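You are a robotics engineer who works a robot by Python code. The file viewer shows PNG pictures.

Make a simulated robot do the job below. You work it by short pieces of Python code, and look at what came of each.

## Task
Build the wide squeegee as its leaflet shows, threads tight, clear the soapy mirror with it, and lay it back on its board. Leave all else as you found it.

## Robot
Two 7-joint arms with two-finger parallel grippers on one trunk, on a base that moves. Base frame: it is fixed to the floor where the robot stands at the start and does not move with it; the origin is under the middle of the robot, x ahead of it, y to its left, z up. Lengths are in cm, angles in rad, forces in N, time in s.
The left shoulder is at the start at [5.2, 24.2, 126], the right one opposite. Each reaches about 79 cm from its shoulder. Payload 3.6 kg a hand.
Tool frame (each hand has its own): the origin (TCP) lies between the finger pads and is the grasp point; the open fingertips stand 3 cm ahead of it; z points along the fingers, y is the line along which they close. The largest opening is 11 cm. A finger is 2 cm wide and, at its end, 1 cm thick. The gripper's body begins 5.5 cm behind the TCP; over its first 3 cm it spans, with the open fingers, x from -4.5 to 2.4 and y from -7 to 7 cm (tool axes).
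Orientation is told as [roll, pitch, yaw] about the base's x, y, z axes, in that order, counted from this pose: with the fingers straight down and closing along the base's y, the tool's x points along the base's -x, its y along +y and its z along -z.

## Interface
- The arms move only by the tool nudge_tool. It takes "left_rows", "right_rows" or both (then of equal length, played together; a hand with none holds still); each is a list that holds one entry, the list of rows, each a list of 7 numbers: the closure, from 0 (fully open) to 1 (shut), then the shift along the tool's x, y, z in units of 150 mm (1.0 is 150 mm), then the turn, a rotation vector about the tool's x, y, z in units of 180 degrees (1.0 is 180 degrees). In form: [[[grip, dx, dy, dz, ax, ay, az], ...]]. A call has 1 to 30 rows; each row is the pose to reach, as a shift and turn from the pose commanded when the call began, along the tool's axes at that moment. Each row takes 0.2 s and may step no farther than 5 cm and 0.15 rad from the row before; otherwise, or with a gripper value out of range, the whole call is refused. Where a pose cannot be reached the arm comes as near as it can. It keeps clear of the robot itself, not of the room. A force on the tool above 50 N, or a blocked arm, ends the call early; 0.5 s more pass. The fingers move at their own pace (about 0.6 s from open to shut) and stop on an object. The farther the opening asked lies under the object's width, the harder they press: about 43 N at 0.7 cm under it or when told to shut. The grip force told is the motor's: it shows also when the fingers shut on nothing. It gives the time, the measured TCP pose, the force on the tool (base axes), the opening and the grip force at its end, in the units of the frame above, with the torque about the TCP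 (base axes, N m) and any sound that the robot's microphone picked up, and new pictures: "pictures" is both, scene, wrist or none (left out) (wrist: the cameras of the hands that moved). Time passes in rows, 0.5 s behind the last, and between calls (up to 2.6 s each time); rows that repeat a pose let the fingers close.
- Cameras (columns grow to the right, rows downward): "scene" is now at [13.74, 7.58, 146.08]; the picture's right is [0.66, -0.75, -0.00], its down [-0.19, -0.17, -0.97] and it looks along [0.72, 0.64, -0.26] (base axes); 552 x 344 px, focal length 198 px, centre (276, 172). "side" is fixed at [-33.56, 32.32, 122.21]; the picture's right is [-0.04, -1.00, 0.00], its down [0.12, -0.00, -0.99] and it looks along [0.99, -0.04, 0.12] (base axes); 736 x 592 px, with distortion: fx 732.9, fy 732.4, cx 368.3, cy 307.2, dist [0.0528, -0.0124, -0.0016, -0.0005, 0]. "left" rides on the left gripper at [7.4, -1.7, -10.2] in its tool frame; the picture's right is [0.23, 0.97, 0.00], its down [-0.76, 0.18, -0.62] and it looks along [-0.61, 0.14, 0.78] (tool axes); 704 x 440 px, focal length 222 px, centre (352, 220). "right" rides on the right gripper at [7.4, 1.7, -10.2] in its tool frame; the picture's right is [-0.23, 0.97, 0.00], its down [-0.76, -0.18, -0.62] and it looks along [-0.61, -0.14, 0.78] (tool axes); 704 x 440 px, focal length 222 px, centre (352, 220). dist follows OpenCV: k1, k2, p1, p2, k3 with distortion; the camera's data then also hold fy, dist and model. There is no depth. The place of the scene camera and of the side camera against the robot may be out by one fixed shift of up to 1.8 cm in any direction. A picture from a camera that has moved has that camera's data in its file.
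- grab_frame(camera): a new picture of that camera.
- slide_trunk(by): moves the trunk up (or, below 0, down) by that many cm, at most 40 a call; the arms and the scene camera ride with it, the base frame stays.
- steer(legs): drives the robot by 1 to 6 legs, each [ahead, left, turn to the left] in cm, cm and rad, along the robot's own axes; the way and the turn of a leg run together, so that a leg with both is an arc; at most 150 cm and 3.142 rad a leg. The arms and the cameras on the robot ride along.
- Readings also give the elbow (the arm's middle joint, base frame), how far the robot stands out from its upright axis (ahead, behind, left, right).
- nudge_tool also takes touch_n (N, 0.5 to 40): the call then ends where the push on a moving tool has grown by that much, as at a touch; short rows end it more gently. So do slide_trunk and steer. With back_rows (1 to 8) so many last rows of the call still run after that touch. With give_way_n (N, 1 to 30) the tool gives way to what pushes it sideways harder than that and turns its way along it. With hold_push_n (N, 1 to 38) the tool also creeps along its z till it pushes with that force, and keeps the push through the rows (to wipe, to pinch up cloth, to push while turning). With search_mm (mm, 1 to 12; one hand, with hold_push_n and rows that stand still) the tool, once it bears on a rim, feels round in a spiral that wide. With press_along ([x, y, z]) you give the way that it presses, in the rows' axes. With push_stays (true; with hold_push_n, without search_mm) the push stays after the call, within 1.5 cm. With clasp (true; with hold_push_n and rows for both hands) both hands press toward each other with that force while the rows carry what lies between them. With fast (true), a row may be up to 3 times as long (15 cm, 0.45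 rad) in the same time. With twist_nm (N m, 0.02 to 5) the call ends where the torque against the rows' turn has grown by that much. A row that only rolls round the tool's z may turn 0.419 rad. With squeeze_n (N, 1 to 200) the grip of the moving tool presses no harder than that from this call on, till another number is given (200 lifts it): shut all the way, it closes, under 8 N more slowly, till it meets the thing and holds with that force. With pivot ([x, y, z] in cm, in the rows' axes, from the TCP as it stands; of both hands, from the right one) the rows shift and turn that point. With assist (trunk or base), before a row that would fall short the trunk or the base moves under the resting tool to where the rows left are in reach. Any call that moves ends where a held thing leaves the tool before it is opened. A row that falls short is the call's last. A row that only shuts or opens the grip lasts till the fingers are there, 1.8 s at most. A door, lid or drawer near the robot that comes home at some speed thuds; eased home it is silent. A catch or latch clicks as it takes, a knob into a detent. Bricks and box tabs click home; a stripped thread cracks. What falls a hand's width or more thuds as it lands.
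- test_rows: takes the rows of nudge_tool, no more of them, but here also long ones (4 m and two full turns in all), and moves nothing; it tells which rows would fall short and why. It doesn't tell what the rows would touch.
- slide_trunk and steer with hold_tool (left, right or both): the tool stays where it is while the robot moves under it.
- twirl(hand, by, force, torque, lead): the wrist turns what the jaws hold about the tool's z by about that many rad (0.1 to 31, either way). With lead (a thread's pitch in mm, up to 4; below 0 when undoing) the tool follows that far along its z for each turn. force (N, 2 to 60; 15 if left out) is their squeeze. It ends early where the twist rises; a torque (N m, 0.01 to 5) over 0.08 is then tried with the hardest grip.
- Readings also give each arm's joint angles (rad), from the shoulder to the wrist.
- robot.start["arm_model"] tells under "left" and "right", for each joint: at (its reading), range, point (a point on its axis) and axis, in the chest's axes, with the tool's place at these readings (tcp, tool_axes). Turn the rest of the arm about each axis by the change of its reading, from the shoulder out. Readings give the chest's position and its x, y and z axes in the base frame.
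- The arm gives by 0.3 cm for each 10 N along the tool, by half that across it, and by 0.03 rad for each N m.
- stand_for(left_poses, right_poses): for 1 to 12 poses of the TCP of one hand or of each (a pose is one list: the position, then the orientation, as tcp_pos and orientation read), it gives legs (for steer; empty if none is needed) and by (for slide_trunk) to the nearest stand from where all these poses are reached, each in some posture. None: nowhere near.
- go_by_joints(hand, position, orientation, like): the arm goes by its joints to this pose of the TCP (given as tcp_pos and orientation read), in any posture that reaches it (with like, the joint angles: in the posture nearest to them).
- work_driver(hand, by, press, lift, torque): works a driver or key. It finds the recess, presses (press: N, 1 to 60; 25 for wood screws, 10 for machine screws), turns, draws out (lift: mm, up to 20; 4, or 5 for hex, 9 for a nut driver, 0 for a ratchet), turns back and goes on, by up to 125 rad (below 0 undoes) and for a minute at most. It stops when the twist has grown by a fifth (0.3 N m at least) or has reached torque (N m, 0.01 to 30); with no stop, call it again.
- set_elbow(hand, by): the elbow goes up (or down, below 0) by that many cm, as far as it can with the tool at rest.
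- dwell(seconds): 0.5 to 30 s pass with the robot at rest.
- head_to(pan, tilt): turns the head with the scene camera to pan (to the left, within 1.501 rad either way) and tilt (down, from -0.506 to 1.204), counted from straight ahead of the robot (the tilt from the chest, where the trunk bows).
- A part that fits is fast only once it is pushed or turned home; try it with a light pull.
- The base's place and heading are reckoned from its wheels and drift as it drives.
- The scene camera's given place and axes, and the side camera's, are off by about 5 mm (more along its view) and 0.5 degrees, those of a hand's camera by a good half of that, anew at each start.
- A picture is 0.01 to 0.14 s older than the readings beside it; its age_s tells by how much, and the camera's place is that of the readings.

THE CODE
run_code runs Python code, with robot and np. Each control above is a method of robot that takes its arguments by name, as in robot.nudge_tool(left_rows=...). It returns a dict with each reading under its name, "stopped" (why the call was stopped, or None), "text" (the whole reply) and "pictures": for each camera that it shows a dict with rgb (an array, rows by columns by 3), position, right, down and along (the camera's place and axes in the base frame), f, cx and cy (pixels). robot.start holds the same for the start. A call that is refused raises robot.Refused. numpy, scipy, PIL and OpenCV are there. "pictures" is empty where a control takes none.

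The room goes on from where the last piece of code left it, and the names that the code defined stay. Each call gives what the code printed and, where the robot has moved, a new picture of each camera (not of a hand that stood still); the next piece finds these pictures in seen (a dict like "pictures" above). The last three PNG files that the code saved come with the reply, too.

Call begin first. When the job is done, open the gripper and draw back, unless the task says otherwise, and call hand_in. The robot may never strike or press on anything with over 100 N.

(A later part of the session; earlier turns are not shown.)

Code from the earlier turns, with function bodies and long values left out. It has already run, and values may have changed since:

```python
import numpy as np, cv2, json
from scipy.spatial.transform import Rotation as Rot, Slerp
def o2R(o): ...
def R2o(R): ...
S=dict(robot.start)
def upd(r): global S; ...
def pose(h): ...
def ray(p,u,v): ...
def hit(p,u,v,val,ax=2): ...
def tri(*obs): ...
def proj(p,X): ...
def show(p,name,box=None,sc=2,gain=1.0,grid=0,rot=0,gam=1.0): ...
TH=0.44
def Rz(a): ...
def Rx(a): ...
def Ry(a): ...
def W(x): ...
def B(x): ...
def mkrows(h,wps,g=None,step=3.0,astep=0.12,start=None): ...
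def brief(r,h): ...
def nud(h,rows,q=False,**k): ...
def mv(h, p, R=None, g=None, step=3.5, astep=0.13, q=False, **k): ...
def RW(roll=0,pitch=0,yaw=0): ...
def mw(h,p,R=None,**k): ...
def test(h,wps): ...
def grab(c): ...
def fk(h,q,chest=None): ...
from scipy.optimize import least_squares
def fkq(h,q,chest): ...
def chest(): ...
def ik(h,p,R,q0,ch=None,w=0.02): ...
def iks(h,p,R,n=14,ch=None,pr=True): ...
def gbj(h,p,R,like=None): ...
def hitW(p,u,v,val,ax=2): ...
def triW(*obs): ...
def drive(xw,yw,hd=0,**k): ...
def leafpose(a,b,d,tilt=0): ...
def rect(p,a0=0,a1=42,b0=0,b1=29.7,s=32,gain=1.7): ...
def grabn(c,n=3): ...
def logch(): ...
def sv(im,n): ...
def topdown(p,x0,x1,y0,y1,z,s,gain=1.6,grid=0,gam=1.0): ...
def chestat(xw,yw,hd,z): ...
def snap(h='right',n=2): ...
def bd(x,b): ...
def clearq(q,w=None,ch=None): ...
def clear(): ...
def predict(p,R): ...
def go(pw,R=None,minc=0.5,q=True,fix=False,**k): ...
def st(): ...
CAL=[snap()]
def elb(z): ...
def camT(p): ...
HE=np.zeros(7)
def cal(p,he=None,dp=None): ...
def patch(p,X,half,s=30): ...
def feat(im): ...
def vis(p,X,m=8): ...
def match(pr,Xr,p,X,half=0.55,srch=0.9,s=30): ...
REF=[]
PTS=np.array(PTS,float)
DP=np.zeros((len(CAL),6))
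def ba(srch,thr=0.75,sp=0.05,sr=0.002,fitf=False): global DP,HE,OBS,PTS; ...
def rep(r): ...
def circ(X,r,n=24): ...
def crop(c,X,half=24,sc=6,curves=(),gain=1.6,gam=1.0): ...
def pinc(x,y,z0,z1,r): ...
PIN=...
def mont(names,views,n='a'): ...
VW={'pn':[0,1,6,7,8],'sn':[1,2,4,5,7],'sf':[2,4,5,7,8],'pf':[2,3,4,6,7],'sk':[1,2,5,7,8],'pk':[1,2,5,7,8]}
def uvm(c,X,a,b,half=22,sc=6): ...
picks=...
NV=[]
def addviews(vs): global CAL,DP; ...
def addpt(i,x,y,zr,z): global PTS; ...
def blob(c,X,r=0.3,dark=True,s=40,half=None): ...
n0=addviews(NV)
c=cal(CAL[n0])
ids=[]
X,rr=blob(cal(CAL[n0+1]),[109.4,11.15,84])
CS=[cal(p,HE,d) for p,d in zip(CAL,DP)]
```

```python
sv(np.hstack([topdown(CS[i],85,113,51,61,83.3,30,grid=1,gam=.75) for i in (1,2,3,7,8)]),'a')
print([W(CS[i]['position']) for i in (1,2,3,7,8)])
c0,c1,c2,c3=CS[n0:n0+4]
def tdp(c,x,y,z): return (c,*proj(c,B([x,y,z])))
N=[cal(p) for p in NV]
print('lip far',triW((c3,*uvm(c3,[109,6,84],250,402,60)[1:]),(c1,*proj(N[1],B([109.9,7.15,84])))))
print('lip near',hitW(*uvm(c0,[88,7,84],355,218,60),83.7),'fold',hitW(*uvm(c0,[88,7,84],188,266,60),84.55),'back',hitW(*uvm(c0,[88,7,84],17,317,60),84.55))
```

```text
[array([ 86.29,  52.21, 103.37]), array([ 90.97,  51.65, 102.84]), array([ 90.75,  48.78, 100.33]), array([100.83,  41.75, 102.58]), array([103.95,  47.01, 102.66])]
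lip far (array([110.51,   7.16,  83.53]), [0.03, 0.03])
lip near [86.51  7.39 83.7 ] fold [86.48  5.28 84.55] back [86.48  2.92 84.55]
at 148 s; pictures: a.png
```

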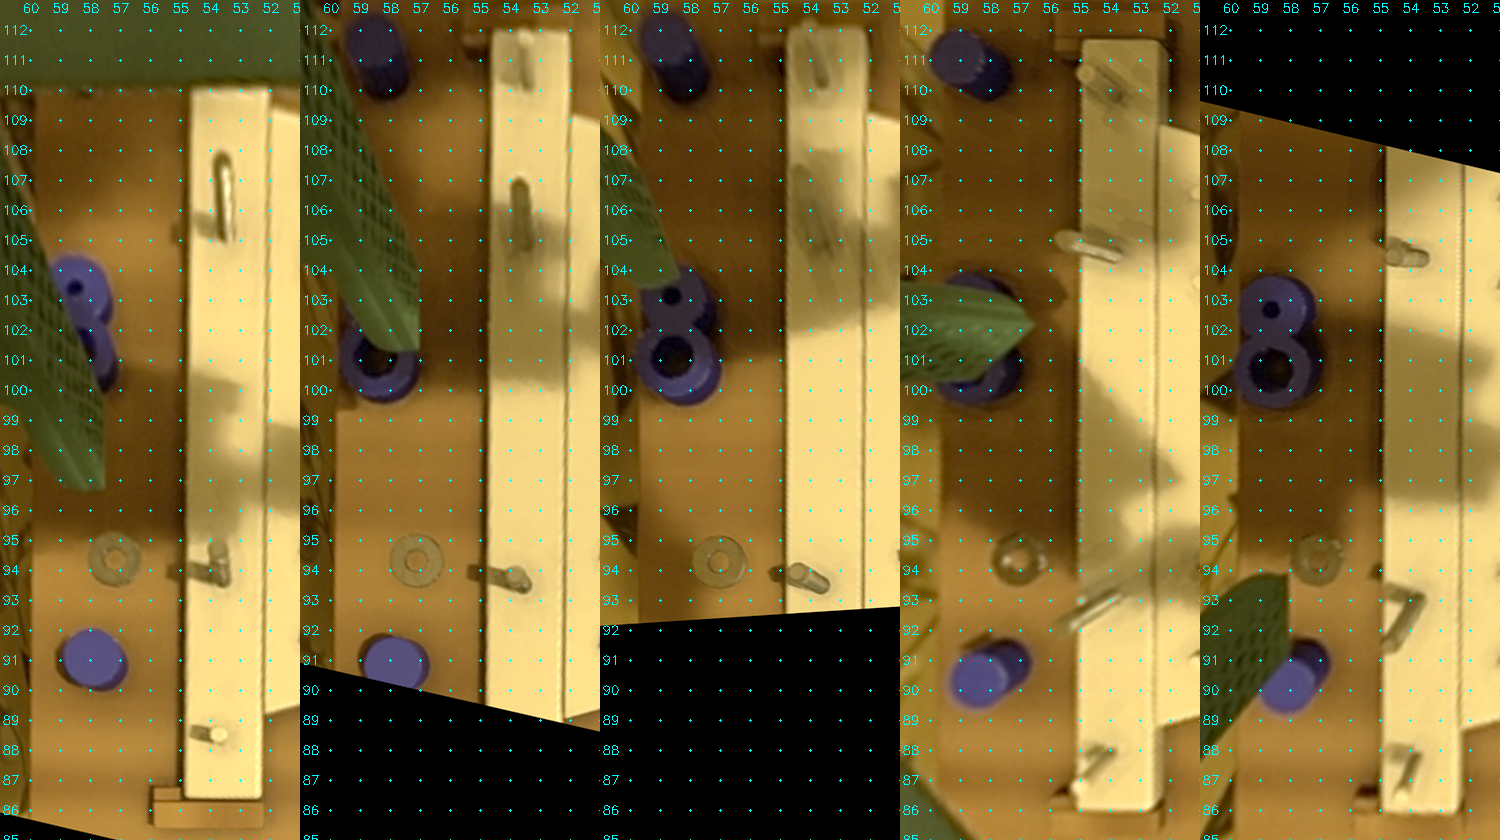

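```python
ts=np.array([camT(p)[0] for p in CAL]);tc0=(ts.mean(0)+np.array([7.4,1.7,-10.2]))/2;print(ts.mean(0))
Rc0=Rot.from_matrix([camT(p)[1] for p in CAL]).mean().as_matrix()
TC=tc0+Rc0@HE[:3];RC=Rc0@Rot.from_rotvec(HE[3:6]).as_matrix();print(TC)
MAP={}
for k,j,uv in OBS:
    if np.linalg.norm(proj(CS[j],B(PTS[k]))-uv)<0.6: MAP.setdefault(k,{'X':PTS[k].copy(),'v':[]})['v'].append((CS[j],uv))
MAP={k:m for k,m in MAP.items() if len(m['v'])>=3};print(sorted(MAP))
def camfrom(p,t,R):
    C=R@RC;q=dict(p);q.update(position=t+R@TC,right=C[:,0],down=C[:,1],along=C[:,2],cx=351.5,cy=219.5,f=221.5,t=t,Rt=R);return q
def toolof(c):
    R=Rot.from_matrix(np.c_[c['right'],c['down'],c['along']]@RC.T).as_matrix();return c['position']-R@TC,R
def locp(p,keys=None,pr=True,thr=0.7,srch=0.4):
    t1,R1=toolof(cal(p));t0=(t1+p['tcp'])/2;Rm=Rot.from_matrix([R1,p['R']]).mean().as_matrix();c=camfrom(p,t0,Rm);obs=[]
    for k,m in MAP.items():
        if (keys is not None and k not in keys) or not vis(c,m['X'],5) or np.linalg.norm(B(m['X'])-c['position'])>33: continue
        vs=sorted(m['v'],key=lambda v:np.linalg.norm(v[0]['position']-c['position']))[:3];best=(None,0)
        for cr,uv in vs:
            o,d=ray(cr,*uv);o=Rz(-TH)@o;d=Rz(-TH)@d;Xr=o+d*(m['X'][2]-o[2])/d[2]
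            u,sc=match(cr,Xr,c,m['X'],srch=srch)
            if sc>best[1]: best=(u,sc)
        if best[1]>thr: obs.append((k,best[0]))
    def f(x):
        cc=camfrom(p,t0+x[:3],Rot.from_rotvec(x[3:]).as_matrix()@Rm);e=np.array([proj(cc,B(MAP[k]['X']))-u for k,u in obs]).reshape(-1,2)/0.3
        nr=np.linalg.norm(e,axis=1,keepdims=True)+1e-9;e=e*np.sqrt(4*np.log1p(nr**2/4))/nr
        return np.r_[e.ravel(),x[:3]/0.06,x[3:]/0.0015]
    s=least_squares(f,np.zeros(6),x_scale=[.1]*3+[.002]*3);c=camfrom(p,t0+s.x[:3],Rot.from_rotvec(s.x[3:]).as_matrix()@Rm)
    e=[round(float(np.linalg.norm(proj(c,B(MAP[k]['X']))-u)),1) for k,u in obs];c['n']=sum(x<0.8 for x in e)
    c['tw']=Rz(-TH)@c['t'];c['Rw']=Rz(-TH)@c['Rt']
    if pr: print('loc',c['tw'].round(2),R2o(c['Rw']).round(4),'read',W(p['tcp']),'n',c['n'],'/',len(obs),'med',np.median(e) if e else None)
    return c
def loc(**k): return locp(snap(),**k)
def grip(wd,n=1,**k):
    g=float(np.clip(1-wd/11,0,1));return nud('right',[[g,0,0,0,0,0,0]]*n,q=True,**k)
go([95,20,96],RW(0,0,0.5));go([89,39,94],RW(0,0,0.3));elb(126);grip(0);st()
go([89,39,89],RW(0,0,0));c=loc();CLOSED=c
r=go([89,39,85.6],step=0.3,touch_n=3,q=False);c=loc();TOUCH=c
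go([89,39,89]);st()
sv(np.hstack([crop(CLOSED,CLOSED['tw']+[0,0,-2],80,4,gain=2.5,gam=.8),crop(TOUCH,TOUCH['tw']+[0,0,-2],80,4,gain=2.5,gam=.8)]),'a')
```

```text
[  7.358   1.698 -10.273]
[  7.963   1.996 -10.592]
[0, 1, 2, 3, 4, 5, 7, 9, 11, 12, 13, 15, 16, 17, 18, 19, 20, 21, 22, 23, 24, 26, 27, 28, 30, 32, 33, 34, 35, 36, 37, 38]
tcp [88.74 39.47 94.14] [ 0.004 -0.001  0.303] F [-0.9  0.2  0.1] w 0.0 elb [106.76  20.51 126.2 ] q [ 1.44  0.5  -2.09  2.07  1.48 -1.34  2.51] (7.8, 'elbow', 'glass')
loc [88.93 38.8  88.96] [-0.005  0.001 -0.   ] read [88.97 38.66 89.05] n 4 / 7 med 0.5
right W [89.06 39.11 85.89] ori [-0.003  0.001 -0.004] F [ 0.23 -0.22  2.6 ] M [-0.    0.02 -0.01] w 0.0 ff 33.0 elb [104.69  20.57 120.61] stop stopped in row 12 (right hand): the force on the tool changed by as much as was asked; the commanded pose now lies on the row's line, as far along as the tool got
    ["right joints allow a turn about the tool's z of: [0.349, -5.76]", "stopped in row 12 (right hand): the force on the tool changed by as much as was asked; the commanded pose now lies on the row's line, as far along as the tool got"]
loc [89.04 39.03 85.93] [-0.003  0.    -0.003] read [89.06 39.11 85.89] n 5 / 6 med 0.25
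tcp [89.15 39.06 89.08] [-0.001  0.001 -0.004] F [-0.2   0.76  0.2 ] w 0.0 elb [105.78  20.46 122.62] q [ 1.3   0.49 -2.08  1.95  1.38 -1.3   2.76] (4.9, 'elbow', 'glass')
at 160 s; pictures: scene, right, side, a.png
```

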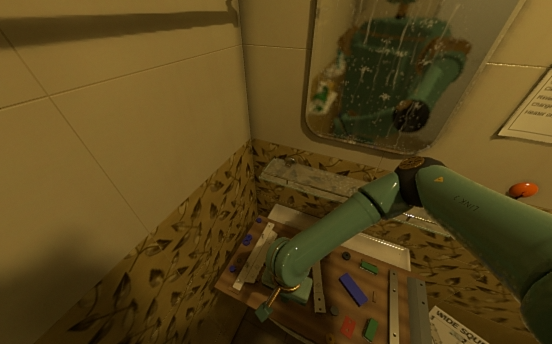

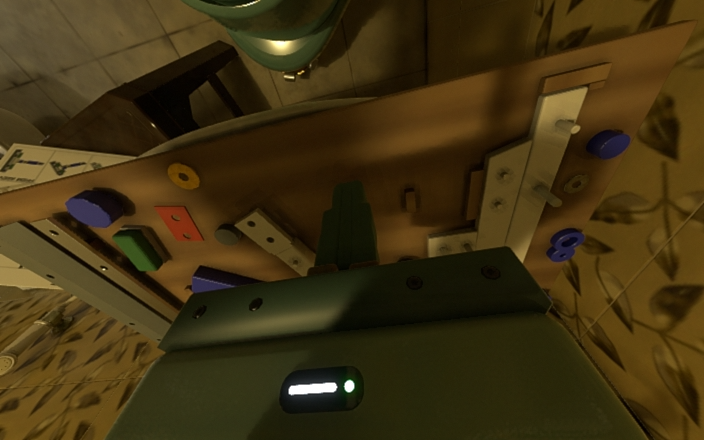

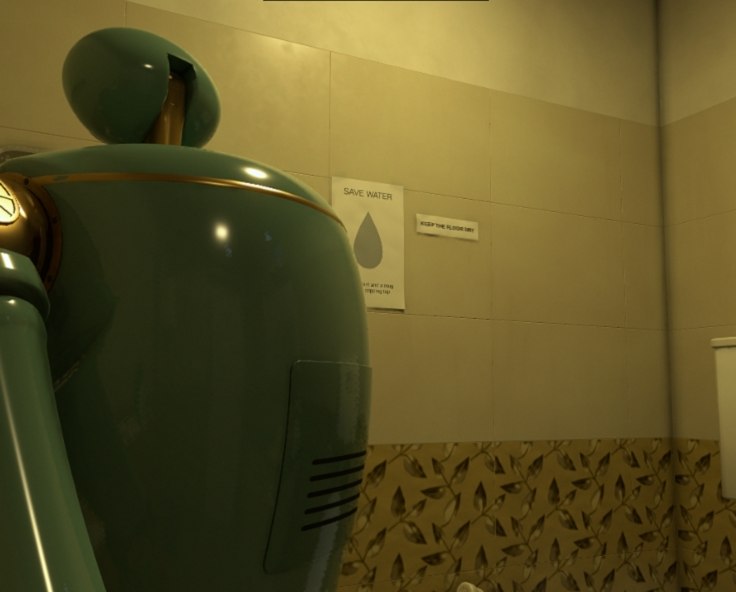

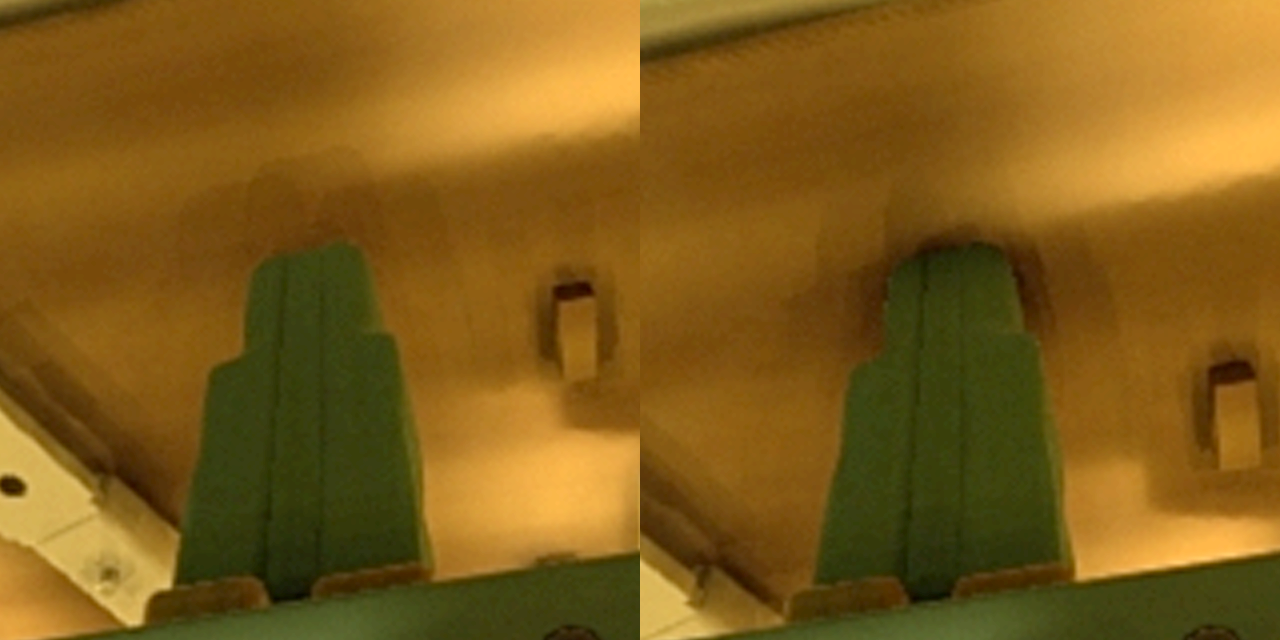

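```python
def tl(c,v): return c['tw']+c['Rw']@np.array(v,float)
def fingc(c,w,L=2.9):
    out=[]
    for s in (1,-1):
        y=s*w/2
        out.append(([tl(c,[x,y,L]) for x in np.linspace(-1,1,9)],(255,0,0)))
        out.append(([tl(c,[1,y,z]) for z in np.linspace(-2,L,12)],(0,255,255)))
        out.append(([tl(c,[-1,y,z]) for z in np.linspace(-2,L,12)],(255,255,0)))
    return out
def fview(c,half=50,sc=6,z=2.5,y=0,extra=(),gain=2.0,gam=.8,f=True): return crop(c,tl(c,[0,y,z]),half,sc,(fingc(c,c['w']) if f else [])+list(extra),gain=gain,gam=gam)
grip(3);c3=loc();grip(11);c11=loc()
sv(np.vstack([np.hstack([fview(CLOSED),fview(c3)]),np.hstack([fview(c11,y=-5.5),fview(c11,y=5.5)])]),'a')
```

```text
loc [89.08 39.12 89.1 ] [-0.002  0.002 -0.003] read [89.18 39.08 89.04] n 5 / 6 med 0.4
loc [89.11 39.15 89.12] [-0.003  0.001 -0.004] read [88.95 39.17 89.11] n 6 / 6 med 0.3
at 161 s; pictures: scene, right, side, a.png
```

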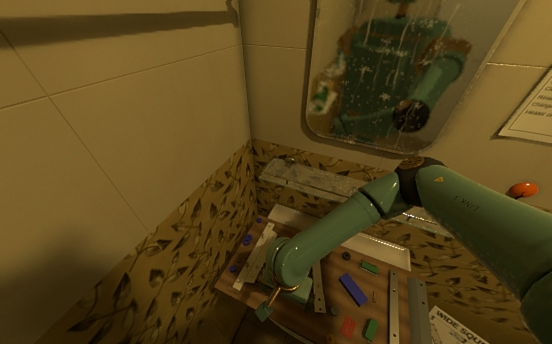

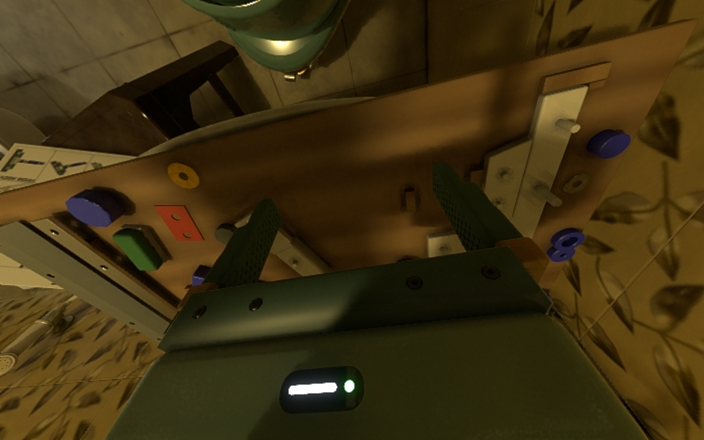

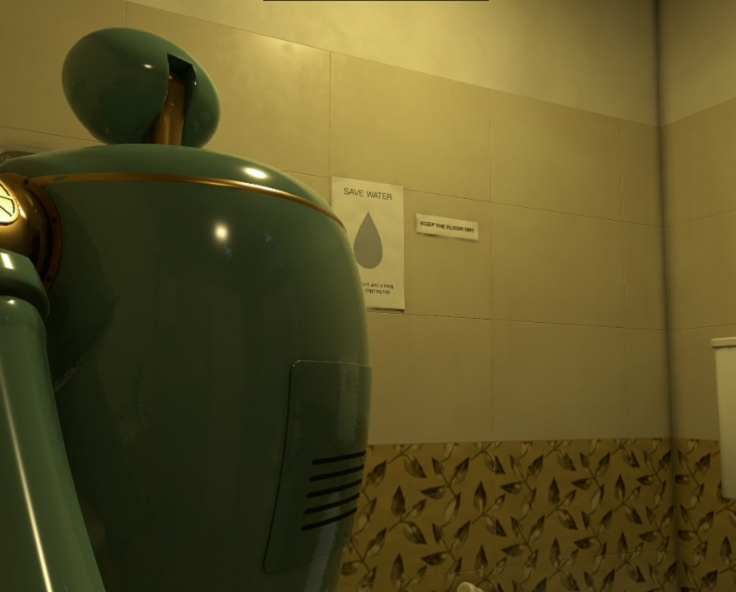

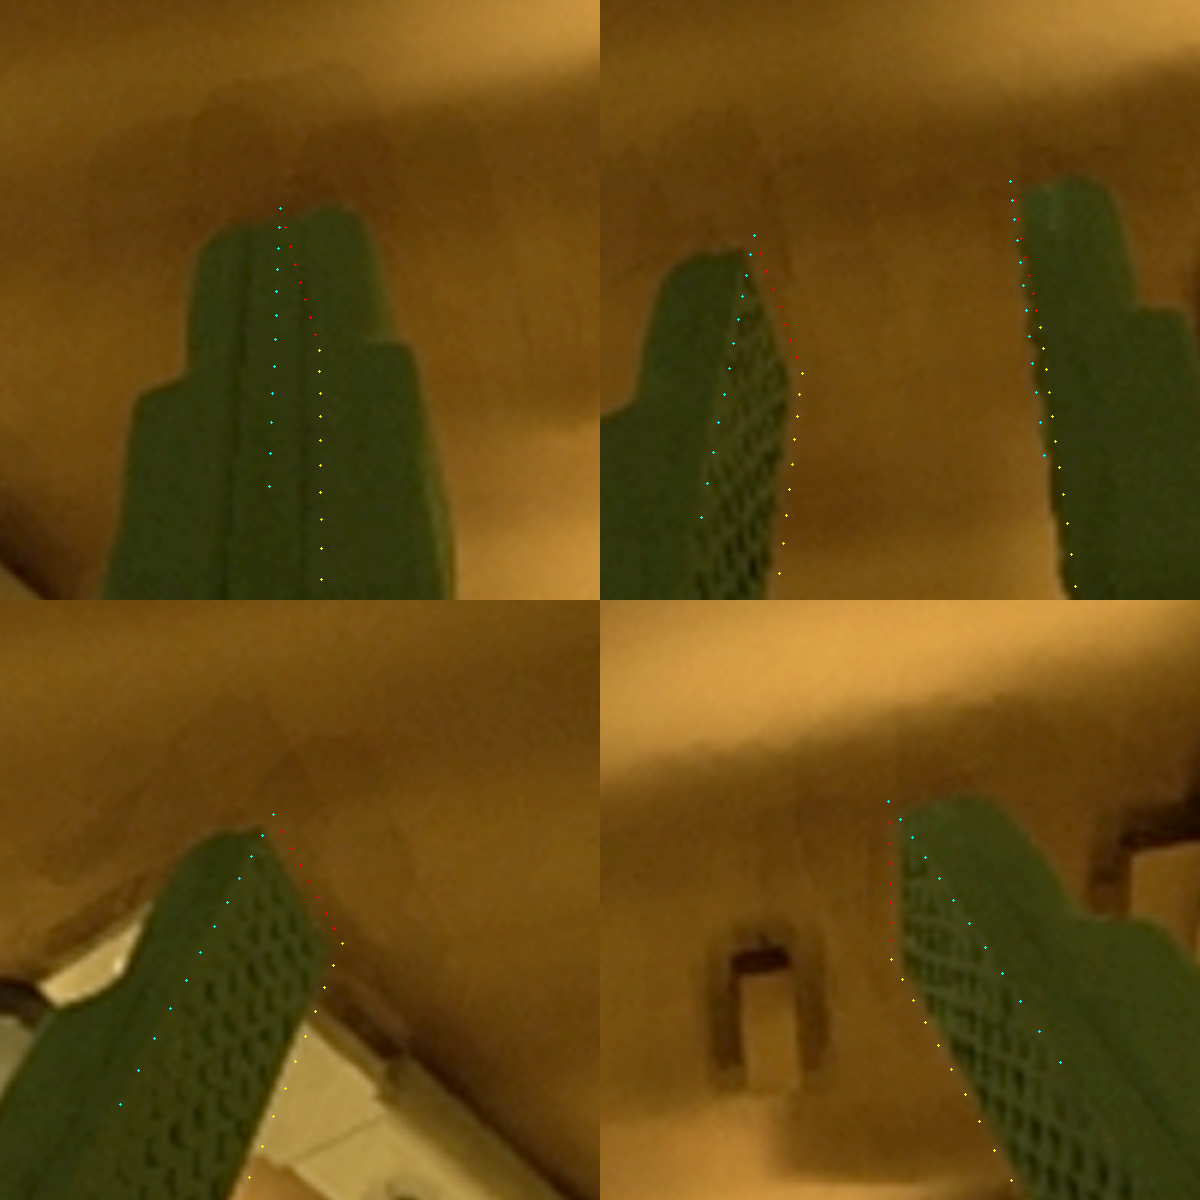

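```python
from scipy.ndimage import map_coordinates
from scipy.optimize import minimize
def projv(c,X):
    d=np.asarray(X)@Rz(TH).T-c['position'];z=d@c['along'];return np.stack([c['cx']+c['f']*(d@c['right'])/z,c['cy']+c['f']*(d@c['down'])/z],-1)
def limg(c):
    if '_l' not in c: c['_l']=cv2.GaussianBlur(np.log(c['rgb'].astype('f4')+10),(0,0),0.6)
    return c['_l']
def samp(c,X):
    uv=projv(c,X);L=limg(c);return np.stack([map_coordinates(L[...,k],[uv[...,1],uv[...,0]],order=1,mode='nearest') for k in range(3)],-1)
AN=np.linspace(0,2*np.pi,48,endpoint=False);UN=np.c_[np.cos(AN),np.sin(AN),0*AN]
def cscore(c,X,r,sel=None,U=None,d=0.05):
    U=UN if U is None else U
    e=np.linalg.norm(samp(c,X+(r+d)*U)-samp(c,X+(r-d)*U),axis=-1)
    e=np.sqrt(e+1e-4);return e[sel].mean() if sel is not None else e.mean()
def fitc(cs,X,r,fz=True,fr=True,rng=0.3,sel=None):
    X=np.array(X,float);g=np.arange(-rng,rng+.01,0.06);best=(-1,None)
    for dz in (np.arange(-.4,.41,.1) if fz else [0]):
        for dx in g:
            for dy in g:
                Y=X+[dx,dy,dz];s=sum(cscore(c,Y,r,sel,d=.07) for c in cs)
                if s>best[0]: best=(s,Y)
    X=best[1]
    f=lambda v:-sum(cscore(c,X+[v[0],v[1],v[2]*fz],r+v[3]*fr,sel) for c in cs)+1e-3*(v[2]**2+v[3]**2)
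    v=minimize(f,np.zeros(4),method='Nelder-Mead',options=dict(initial_simplex=np.vstack([np.zeros(4),np.eye(4)*.04]),xatol=.003,fatol=1e-5)).x
    return X+[v[0],v[1],v[2]*fz],r+v[3]*fr
PT_={'capn':([90.8,57.6,84.4],.9,[0,1,7,8]),'capf':([110.4,58,84.4],.9,[2,3,7]),'wn':([94.33,57.1,83.25],.82,[1,2,3,8]),'wf':([107.74,41.07,83.25],.82,[2,3,5,6]),
 'nut1':([101.1,42.3,84.77],1.2,[1,5,7,8]),'nut2':([109.1,25.2,84.77],1.2,[10,11,12,13]),'knob':([87,17.2,85],1.5,[11,12,14]),'but':([92.5,25.7,84.0],1.05,[9,10,11,12]),'wb':([86.14,25.7,83.3],1.1,[9,10,11,12])}
PART={};ims=[]
for k,(X,r,vs) in PT_.items():
    vs=[j for j in vs if vis(CS[j],X,6)]
    X,r=fitc([CS[j] for j in vs],X,r);PART[k]=(X,r);print(k,X.round(2),round(r,3),vs)
    ims.append(np.vstack([crop(CS[j],X,26,3,[(circ(X,r,16),(0,255,255)),(circ([X[0],X[1],83.05],r,16),(255,0,0))],gam=.7) for j in (vs+vs+vs)[:4]]))
sv(np.hstack(ims),'a')
```

```text
capn [90.87 57.65 84.23] 0.929 [0, 1, 7]
capf [110.61  58.23  84.25] 0.895 [2, 3, 7]
wn [94.29 57.08 83.36] 0.822 [1, 2, 3, 8]
wf [107.65  41.09  83.37] 0.887 [2, 5, 6]
nut1 [101.06  42.36  84.7 ] 1.244 [1, 5, 7, 8]
nut2 [97.73 21.77 96.49] 0.48 [10]
knob [86.76 17.23 85.19] 1.519 [11, 12, 14]
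but [92.44 25.87 84.04] 1.094 [9, 10, 11, 12]
wb [86.12 25.66 83.37] 1.164 [9, 10, 11]
Traceback (most recent call last):
  File "code34", line 34, in <module>
    sv(np.hstack(ims),'a')
       ~~~~~~~~~^^^^^
ValueError: all the input array dimensions except for the concatenation axis must match exactly, but along dimension 0, the array at index 0 has size 624 and the array at index 5 has size 468
at 161 s; pictures: none, as the robot has not moved
```

```python
ZB=83.15;TL=2.85
def Rw(roll=0,pitch=0,yaw=0): return o2R([roll,pitch,yaw])
def step_from(c,pw,R=None,step=2.0,astep=0.12,q=True,hold=0,**k):
    R=c['Rw'] if R is None else R
    rows=mkrows('right',[(B(pw),Rz(TH)@R)],None,step,astep,start=(c['t'],c['Rt']));rows+=[rows[-1]]*hold
    return nud('right',rows,q=q,**k)
def rel(dw,step=1.0,q=True,hold=0,**k):
    p,R=pose('right');rows=mkrows('right',[(p+B(dw),R)],None,step);rows+=[rows[-1]]*hold
    return nud('right',rows,q=q,**k)
def servo(pw,R,tol=0.05,n=3,**k):
    for i in range(n+1):
        c=loc(pr=False,**k);e=np.array(pw)-c['tw'];a=np.linalg.norm(Rot.from_matrix(R@c['Rw'].T).as_rotvec())
        if (np.linalg.norm(e[:2])<tol and abs(e[2])<2*tol and a<0.005) or i==n: break
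        step_from(c,pw,R,hold=1)
    print('servo',i,'at',c['tw'].round(2),R2o(c['Rw']).round(3),'err',e.round(2),'n',c['n'],'read',W(c['tcp']));return c
def gw(pw,R,**k): return go(pw,Rz(TH)@R,**k)
def tcp_for(tipw,R,v=None): return np.array(tipw,float)-R@np.array([0,0,TL] if v is None else v)
gw([89,45,92],Rw(0,0,1.0));elb(127);grip(3.0)
X=PART['capn'][0];R=Rw(0,0,np.pi/2)
gw([X[0],X[1],90],R);st()
c=servo([X[0],X[1],88.0],R)
X2,r2=fitc([c],X,.91,fz=False);print(X2,r2)
sv(fview(c,60,7,extra=[(circ(X2,r2),(0,255,0))]),'a')
```

```text
tcp [90.8  57.53 90.02] [ 0.    -0.005  1.578] F [-0.08 -0.4  -0.5 ] w 3.01 elb [ 97.96  33.38 122.72] q [ 1.34  0.01 -2.    1.17  1.8  -1.25  0.75] (3.4, 'body', 'wallL')
servo 3 at [90.92 57.6  88.2 ] [ 0.006 -0.004  1.576] err [-0.05  0.05 -0.2 ] n 7 read [90.87 57.53 88.2 ]
[90.849 57.613 84.232] 0.9309179546132988
at 168 s; pictures: scene, right, side, a.png
```

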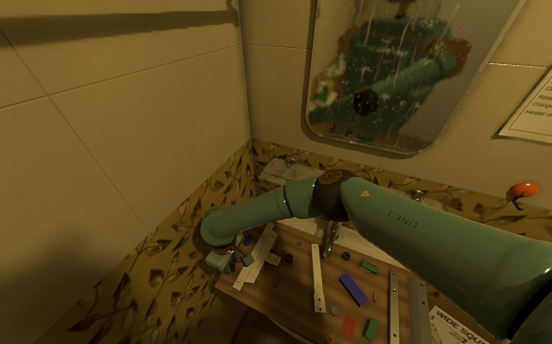

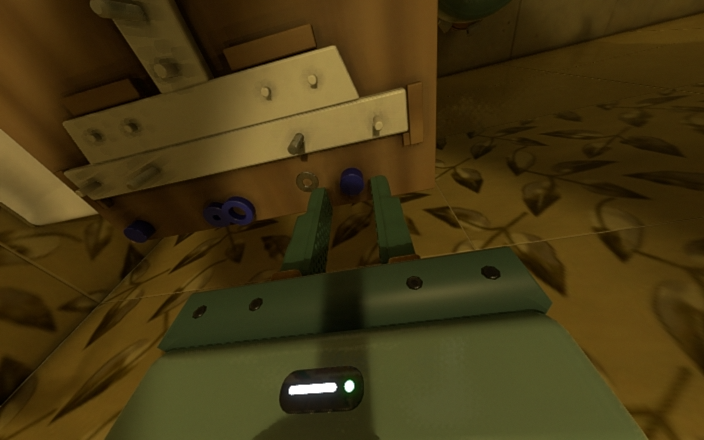

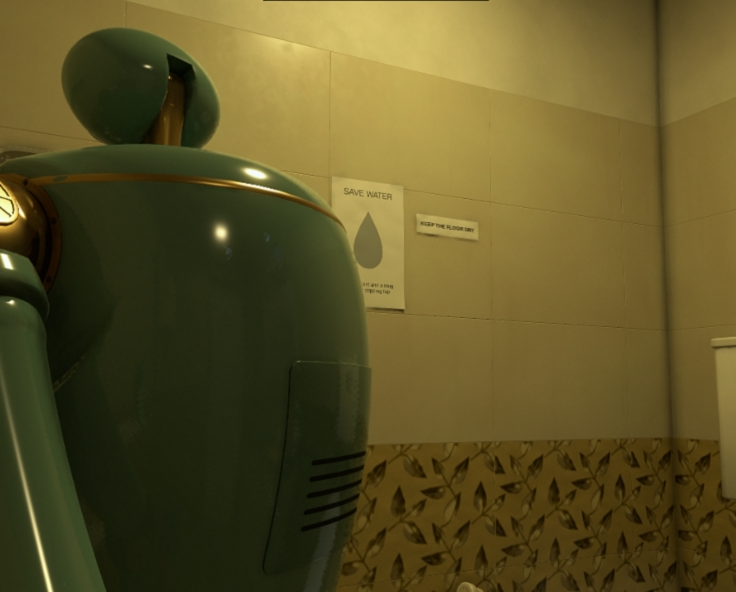

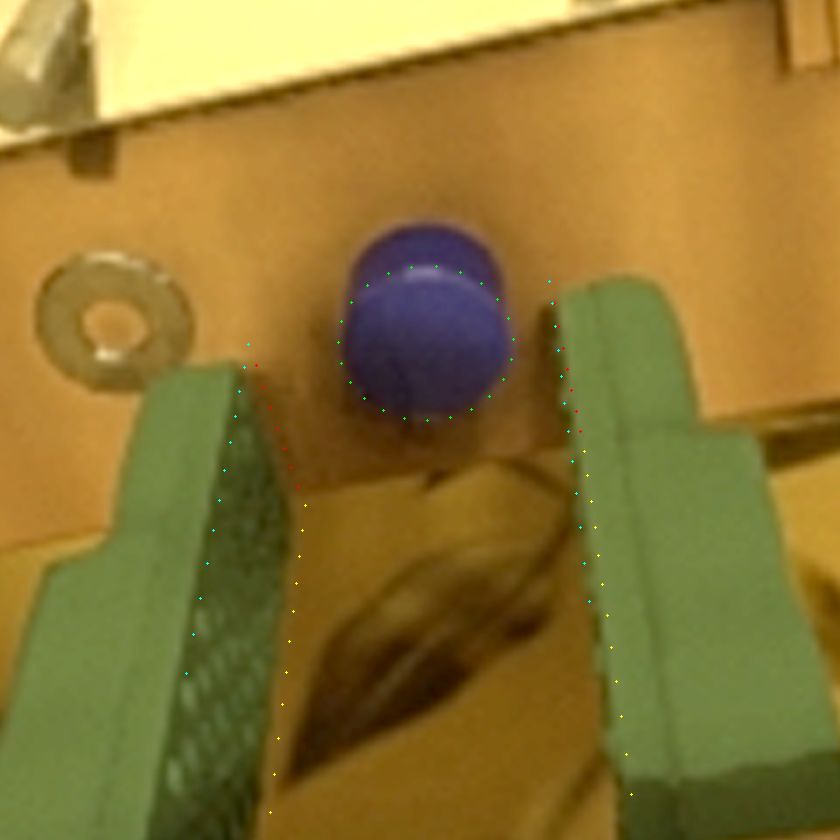

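```python
def pl(c,cmd): print(np.round(cmd,2),'->',(c['tw']-c0['tw']).round(2),(R2o(c['Rw'])-R2o(c0['Rw'])).round(4),'read',(W(c['tcp'])-c0['tw']).round(2),c['n'],c['q'])
c0=loc();cum=np.zeros(3)
upd(robot.dwell(seconds=1));pl(loc(pr=False),cum)
for d in ([0,0,.1],[0,0,.1],[0,0,.1],[0,0,-.1],[0,0,-.1],[0,0,-.1],[.1,0,0],[.1,0,0],[-.1,0,0],[-.1,0,0],[0,-.1,0],[0,-.1,0],[0,.1,0],[0,.1,0],[0,0,2],[0,0,-2]):
    rel(d,hold=1);cum+=d;pl(loc(pr=False),cum)
```

```text
loc [90.92 57.6  88.19] [ 0.006 -0.004  1.576] read [90.87 57.53 88.2 ] n 7 / 11 med 0.5
[0. 0. 0.] -> [ 0.03 -0.05 -0.12] [ 0.003 -0.001  0.001] read [-0.09 -0.04 -0.03] 7 [1.292, -0.01, -1.997, 1.1, 1.789, -1.236, 0.696]
[0.  0.  0.1] -> [ 0.02 -0.03 -0.09] [ 0.002 -0.001  0.001] read [-0.08 -0.03 -0.1 ] 7 [1.293, -0.01, -1.995, 1.101, 1.791, -1.236, 0.696]
[0.  0.  0.2] -> [0.04 0.   0.02] [ 0.002 -0.001  0.   ] read [-0.03  0.16  0.1 ] 7 [1.295, -0.01, -1.995, 1.101, 1.792, -1.237, 0.698]
[0.  0.  0.3] -> [0.05 0.03 0.11] [ 0.002 -0.     0.   ] read [0.05 0.15 0.11] 6 [1.297, -0.009, -1.993, 1.103, 1.794, -1.241, 0.698]
[0.  0.  0.2] -> [0.03 0.02 0.08] [ 0.002 -0.001 -0.   ] read [0.03 0.02 0.02] 7 [1.293, -0.01, -1.995, 1.101, 1.791, -1.239, 0.698]
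[0.  0.  0.1] -> [ 0.04 -0.06 -0.03] [ 0.001 -0.001  0.001] read [-0.01 -0.03 -0.01] 7 [1.293, -0.009, -1.995, 1.105, 1.789, -1.237, 0.698]
[0. 0. 0.] -> [ 0.04 -0.05 -0.14] [ 0.002 -0.001  0.001] read [-0.    0.08 -0.09] 7 [1.29, -0.01, -1.995, 1.098, 1.789, -1.236, 0.695]
[0.1 0.  0. ] -> [ 0.03 -0.04 -0.17] [ 0.002 -0.001  0.   ] read [-0.    0.08 -0.08] 7 [1.29, -0.01, -1.995, 1.098, 1.789, -1.236, 0.695]
[0.2 0.  0. ] -> [ 0.23 -0.02 -0.16] [ 0.003 -0.001  0.   ] read [ 0.2   0.03 -0.12] 7 [1.29, -0.01, -1.991, 1.093, 1.791, -1.237, 0.689]
[0.1 0.  0. ] -> [ 0.14  0.01 -0.17] [0.001 0.001 0.   ] read [ 0.17 -0.03 -0.23] 7 [1.29, -0.01, -1.993, 1.094, 1.789, -1.237, 0.693]
[0. 0. 0.] -> [ 0.07 -0.01 -0.18] [0.002 0.    0.001] read [-0.    0.21 -0.07] 6 [1.288, -0.012, -1.993, 1.096, 1.787, -1.236, 0.695]
[ 0.  -0.1  0. ] -> [-0.03 -0.14 -0.14] [ 0.001 -0.001  0.   ] read [-0.1  -0.13 -0.07] 7 [1.292, -0.007, -1.995, 1.108, 1.785, -1.236, 0.702]
[ 0.  -0.2  0. ] -> [ 0.04 -0.22 -0.17] [ 0.002 -0.    -0.   ] read [-0.06 -0.15 -0.12] 8 [1.292, -0.003, -1.995, 1.11, 1.784, -1.234, 0.702]
[ 0.  -0.1  0. ] -> [ 0.03 -0.19 -0.15] [ 0.002 -0.001 -0.   ] read [ 0.07 -0.18 -0.08] 7 [1.292, -0.007, -1.993, 1.107, 1.785, -1.237, 0.7]
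[0. 0. 0.] -> [ 0.07 -0.08 -0.12] [0.002 0.    0.001] read [ 0.03 -0.01 -0.15] 7 [1.29, -0.009, -1.991, 1.098, 1.787, -1.237, 0.695]
[0. 0. 2.] -> [ 0.05 -0.01  1.8 ] [ 0.002 -0.001  0.001] read [ 0.15 -0.13  1.8 ] 8 [1.344, 0.005, -2.007, 1.159, 1.822, -1.246, 0.726]
[0. 0. 0.] -> [ 0.01  0.09 -0.21] [ 0.002  0.002 -0.   ] read [-0.03  0.25 -0.17] 7 [1.29, -0.021, -2.007, 1.08, 1.801, -1.225, 0.682]
at 178 s; pictures: scene, side
```

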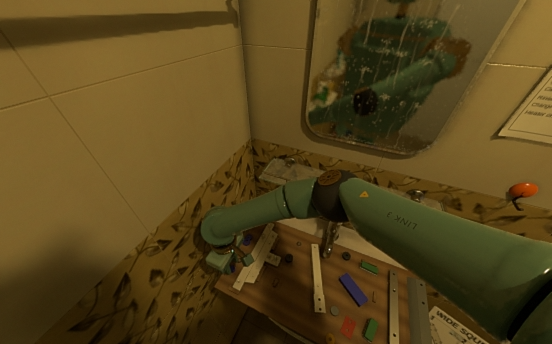

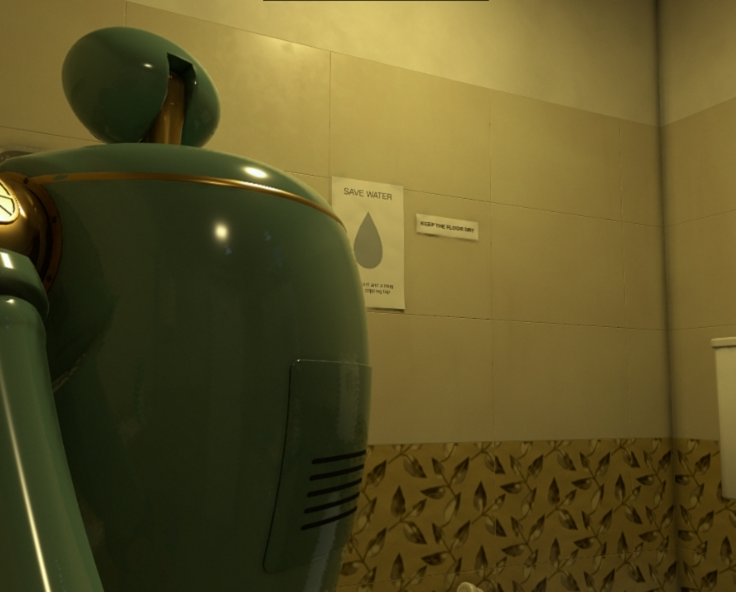

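```python
def snap(h='right',n=2,wait=0.8):
    if wait: upd(robot.dwell(seconds=wait))
    p=grabn(h,n);p['tcp'],p['R']=pose(h);p['w']=S[h+'_gripper_width'];p['q']=list(S[h+'_joint angles']);p['F']=W(S[h+'_force']);return p
def close(sq,n=4): 
    r=nud('right',[[1.0,0,0,0,0,0,0]]*n,q=True,squeeze_n=sq);print('closed w',r['right_gripper_width'],'ff',r['right_finger_force'],'F',W(r['right_force']),r['stopped']);return r
def intool(c,X): return c['Rw'].T@(np.array(X)-c['tw'])
c=servo([X2[0],X2[1],86.3],R,tol=.08)
close(12);c=loc()
X3,r3=fitc([c],X2,.92,fz=False,fr=False);V=intool(c,X3);print(X3,V)
rel([0,0,4],step=.7);c2=loc()
sv(np.hstack([fview(c,45,7,extra=[(circ(X3,r3),(0,255,0))]),fview(c2,45,7,extra=[(circ(tl(c2,V),r3),(0,255,0))])]),'a')
```

```text
servo 3 at [90.88 57.61 86.37] [ 0.001 -0.006  1.576] err [-0.03  0.   -0.07] n 6 read [90.95 57.67 86.47]
closed w 1.74 ff 10.1 F [0.03 0.54 0.1 ] None
loc [90.9  57.68 86.3 ] [ 0.007 -0.001  1.578] read [90.92 57.69 86.3 ] n 5 / 9 med 0.5
[90.987 57.545 84.232] [ 0.136 -0.1    2.071]
loc [90.85 57.67 90.39] [ 0.008 -0.002  1.578] read [90.84 57.76 90.39] n 8 / 11 med 0.5
at 188 s; pictures: scene, right, side, a.png
```

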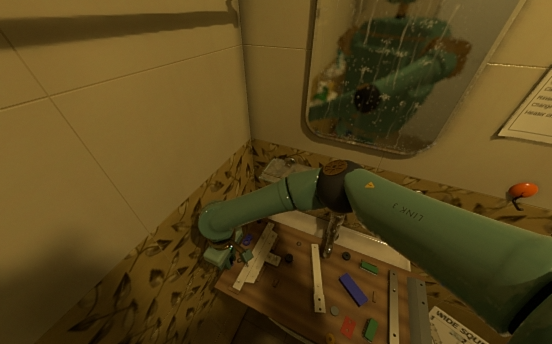

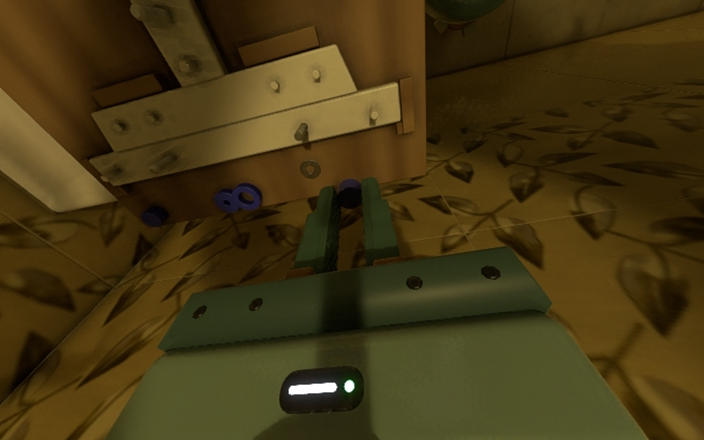

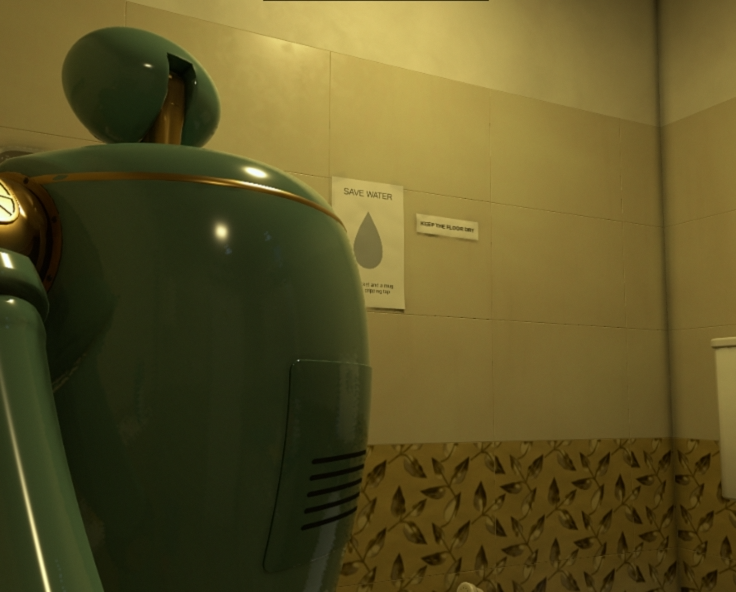

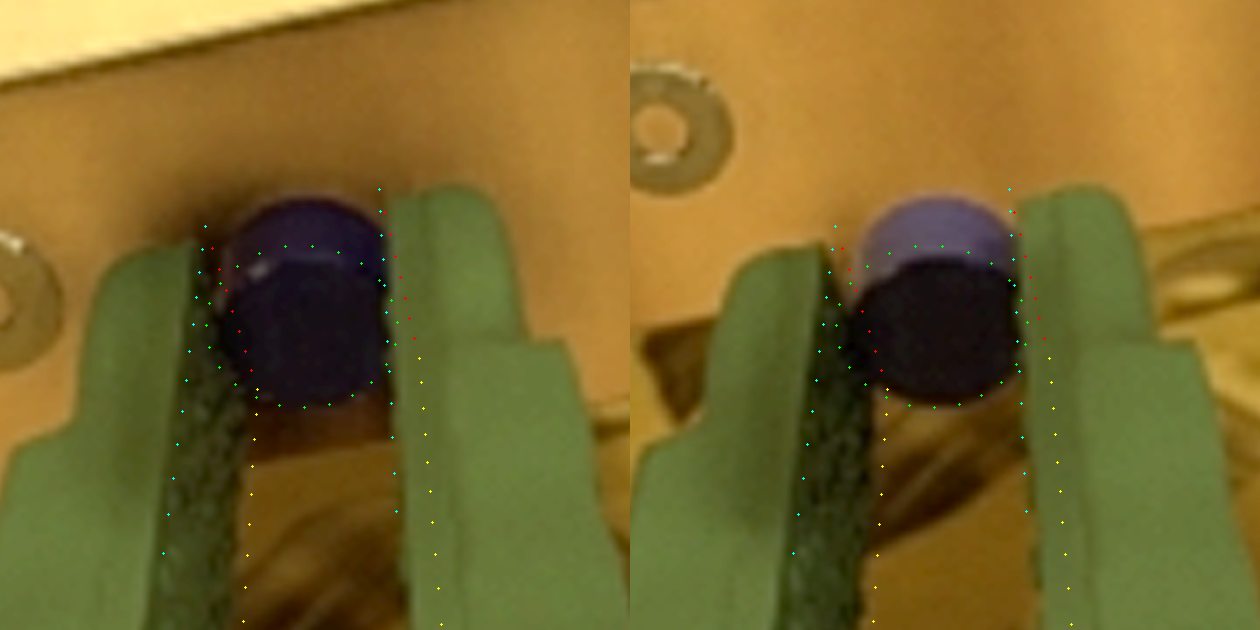

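```python
def down(dz,n=1.5,step=0.12,**k):
    r=rel([0,0,-dz],step=step,touch_n=n,**k);return r
def brief(r,h):
    p,R=pose(h)
    ex=[l[:230] for l in r['text'].split('\n') if not l.startswith(('t:','left_','right_','trunk travel','robot x','stands out','chest ','head pan','right joints allow','left joints allow'))]
    print(h,'W',W(p),'ori',np.round(R2o(Rz(-TH)@R),3),'F',W(r[h+'_force']),'M',W(r[h+'_moment']),'w',r[h+'_gripper_width'],'elb',W(r[h+'_elbow']).round(0),ex)
R=Rw(0,0,np.pi/2)
gw([87.5,46,90.3],R);gw([87.5,46,86.8],R);down(0.7,2,q=False)
grip(3.0,2);rel([0,0,3.5]);c=loc()
X,r=fitc([c],[87.5,46,84.24],.88,fz=False);PART['capn']=(X,r);print(X,r)
im1=fview(c,45,7,extra=[(circ(X,r),(0,255,0))])
X=PART['wn'][0];gw([90,50,91],R);grip(2.6);gw([X[0],X[1],90],R)
c=servo([X[0],X[1],87.2],R,tol=.07)
X2,r2=fitc([c],X,.82,fz=False);print(X2,r2)
sv(np.hstack([im1,fview(c,45,7,extra=[(circ(X2,r2),(0,255,0))])]),'a')
```

```text
right W [87.66 45.79 86.33] ori [0.002 0.003 1.567] F [-0.75 -0.64  0.9 ] M [ 0.03 -0.   -0.03] w 1.74 elb [102.  28. 122.] ["stopped in row 6 (right hand): the force on the tool changed by as much as was asked; the commanded pose now lies on the row's line, as far along as the tool got"]
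loc [87.4  45.79 89.82] [0.002 0.003 1.57 ] read [87.33 45.83 89.82] n 8 / 9 med 0.4
[87.613 45.779 84.24 ] 0.8801528903991988
servo 2 at [94.32 57.12 87.29] [0.002 0.002 1.573] err [-0.03 -0.04 -0.09] n 6 read [94.28 57.14 87.3 ]
[94.293 57.11  83.363] 0.8431596940848585
at 202 s; pictures: scene, right, side, a.png
```

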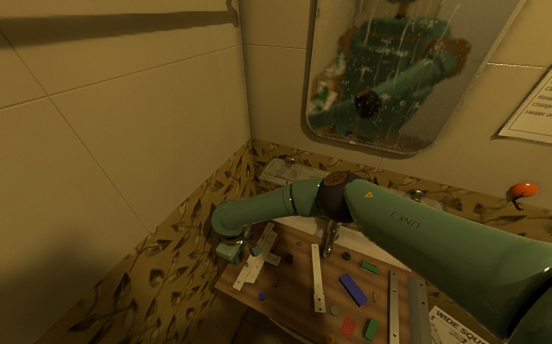

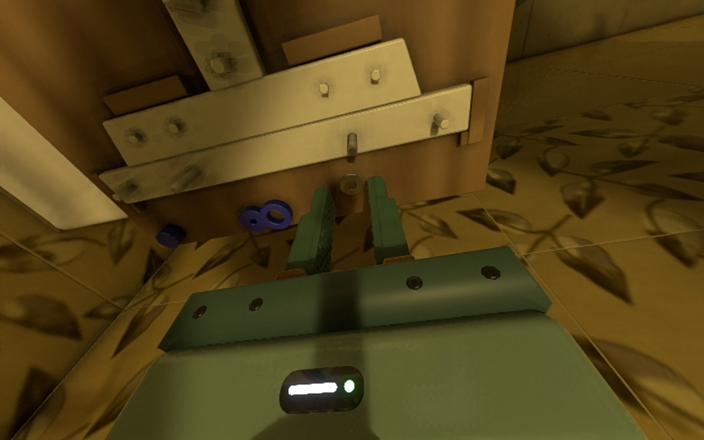

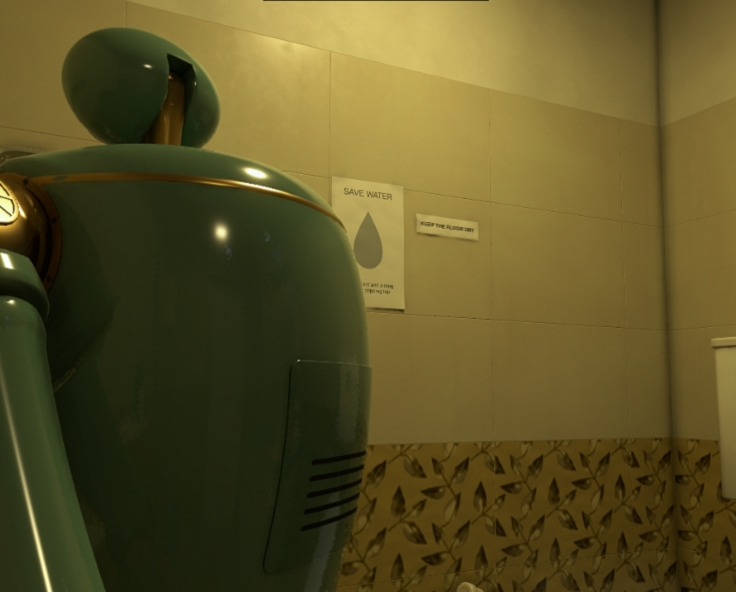

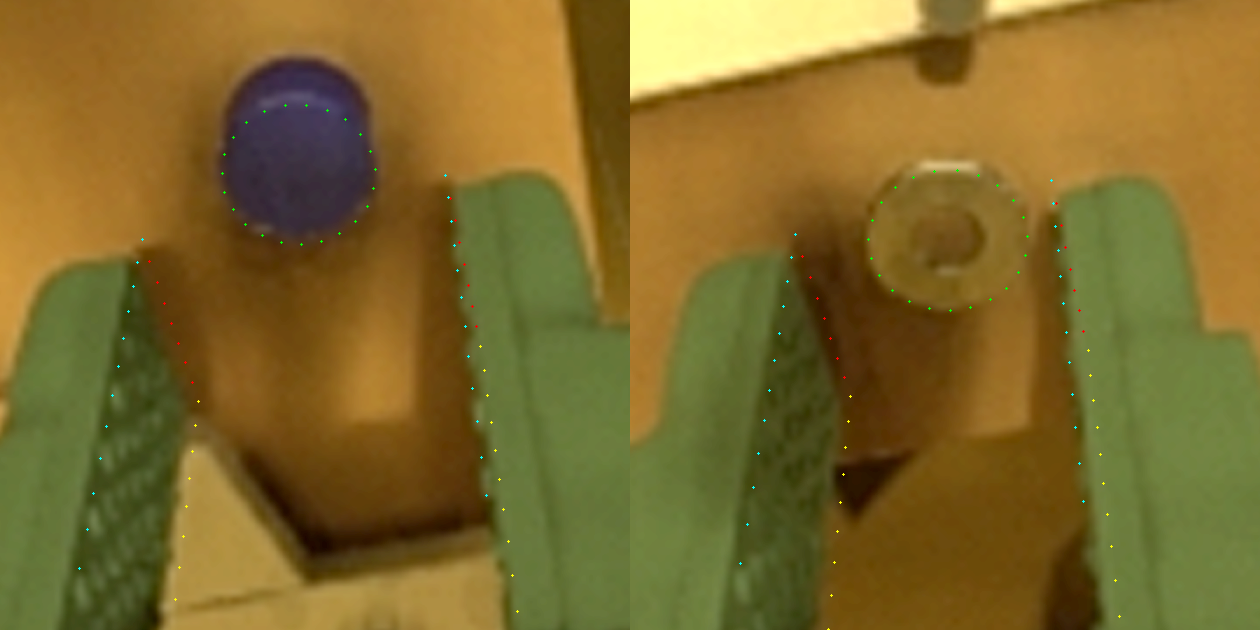

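```python
r=down(1.6,2.5,step=.15,q=False);c=loc();print(c['F'])
close(10);c=loc();print(c['F']);im1=fview(c,45,7)
rel([0,0,1.5],step=.3);c2=loc();print(c2['w'])
sv(np.hstack([im1,fview(c2,45,7)]),'a')
```

```text
right W [94.19 57.14 85.92] ori [ 0.    -0.004  1.57 ] F [ 0.5  -0.35  1.3 ] M [ 0.    0.03 -0.02] w 2.56 elb [ 97.  33. 120.] ["stopped in row 11 (right hand): the force on the tool changed by as much as was asked; the commanded pose now lies on the row's line, as far along as the tool got"]
loc [94.23 57.08 85.91] [-0.    -0.005  1.573] read [94.19 57.14 85.91] n 6 / 9 med 0.5
[ 0.86 -0.52  0.9 ]
closed w 1.63 ff 11.0 F [ 0.79  0.51 -0.4 ] None
loc [94.27 57.03 85.9 ] [ 0.    -0.004  1.572] read [94.29 57.06 85.87] n 6 / 9 med 0.7
[-0.44 -0.46  0.5 ]
loc [94.29 56.99 87.54] [ 0.001 -0.003  1.572] read [94.25 57.1  87.53] n 8 / 9 med 0.5
1.63
at 210 s; pictures: scene, right, side, a.png
```

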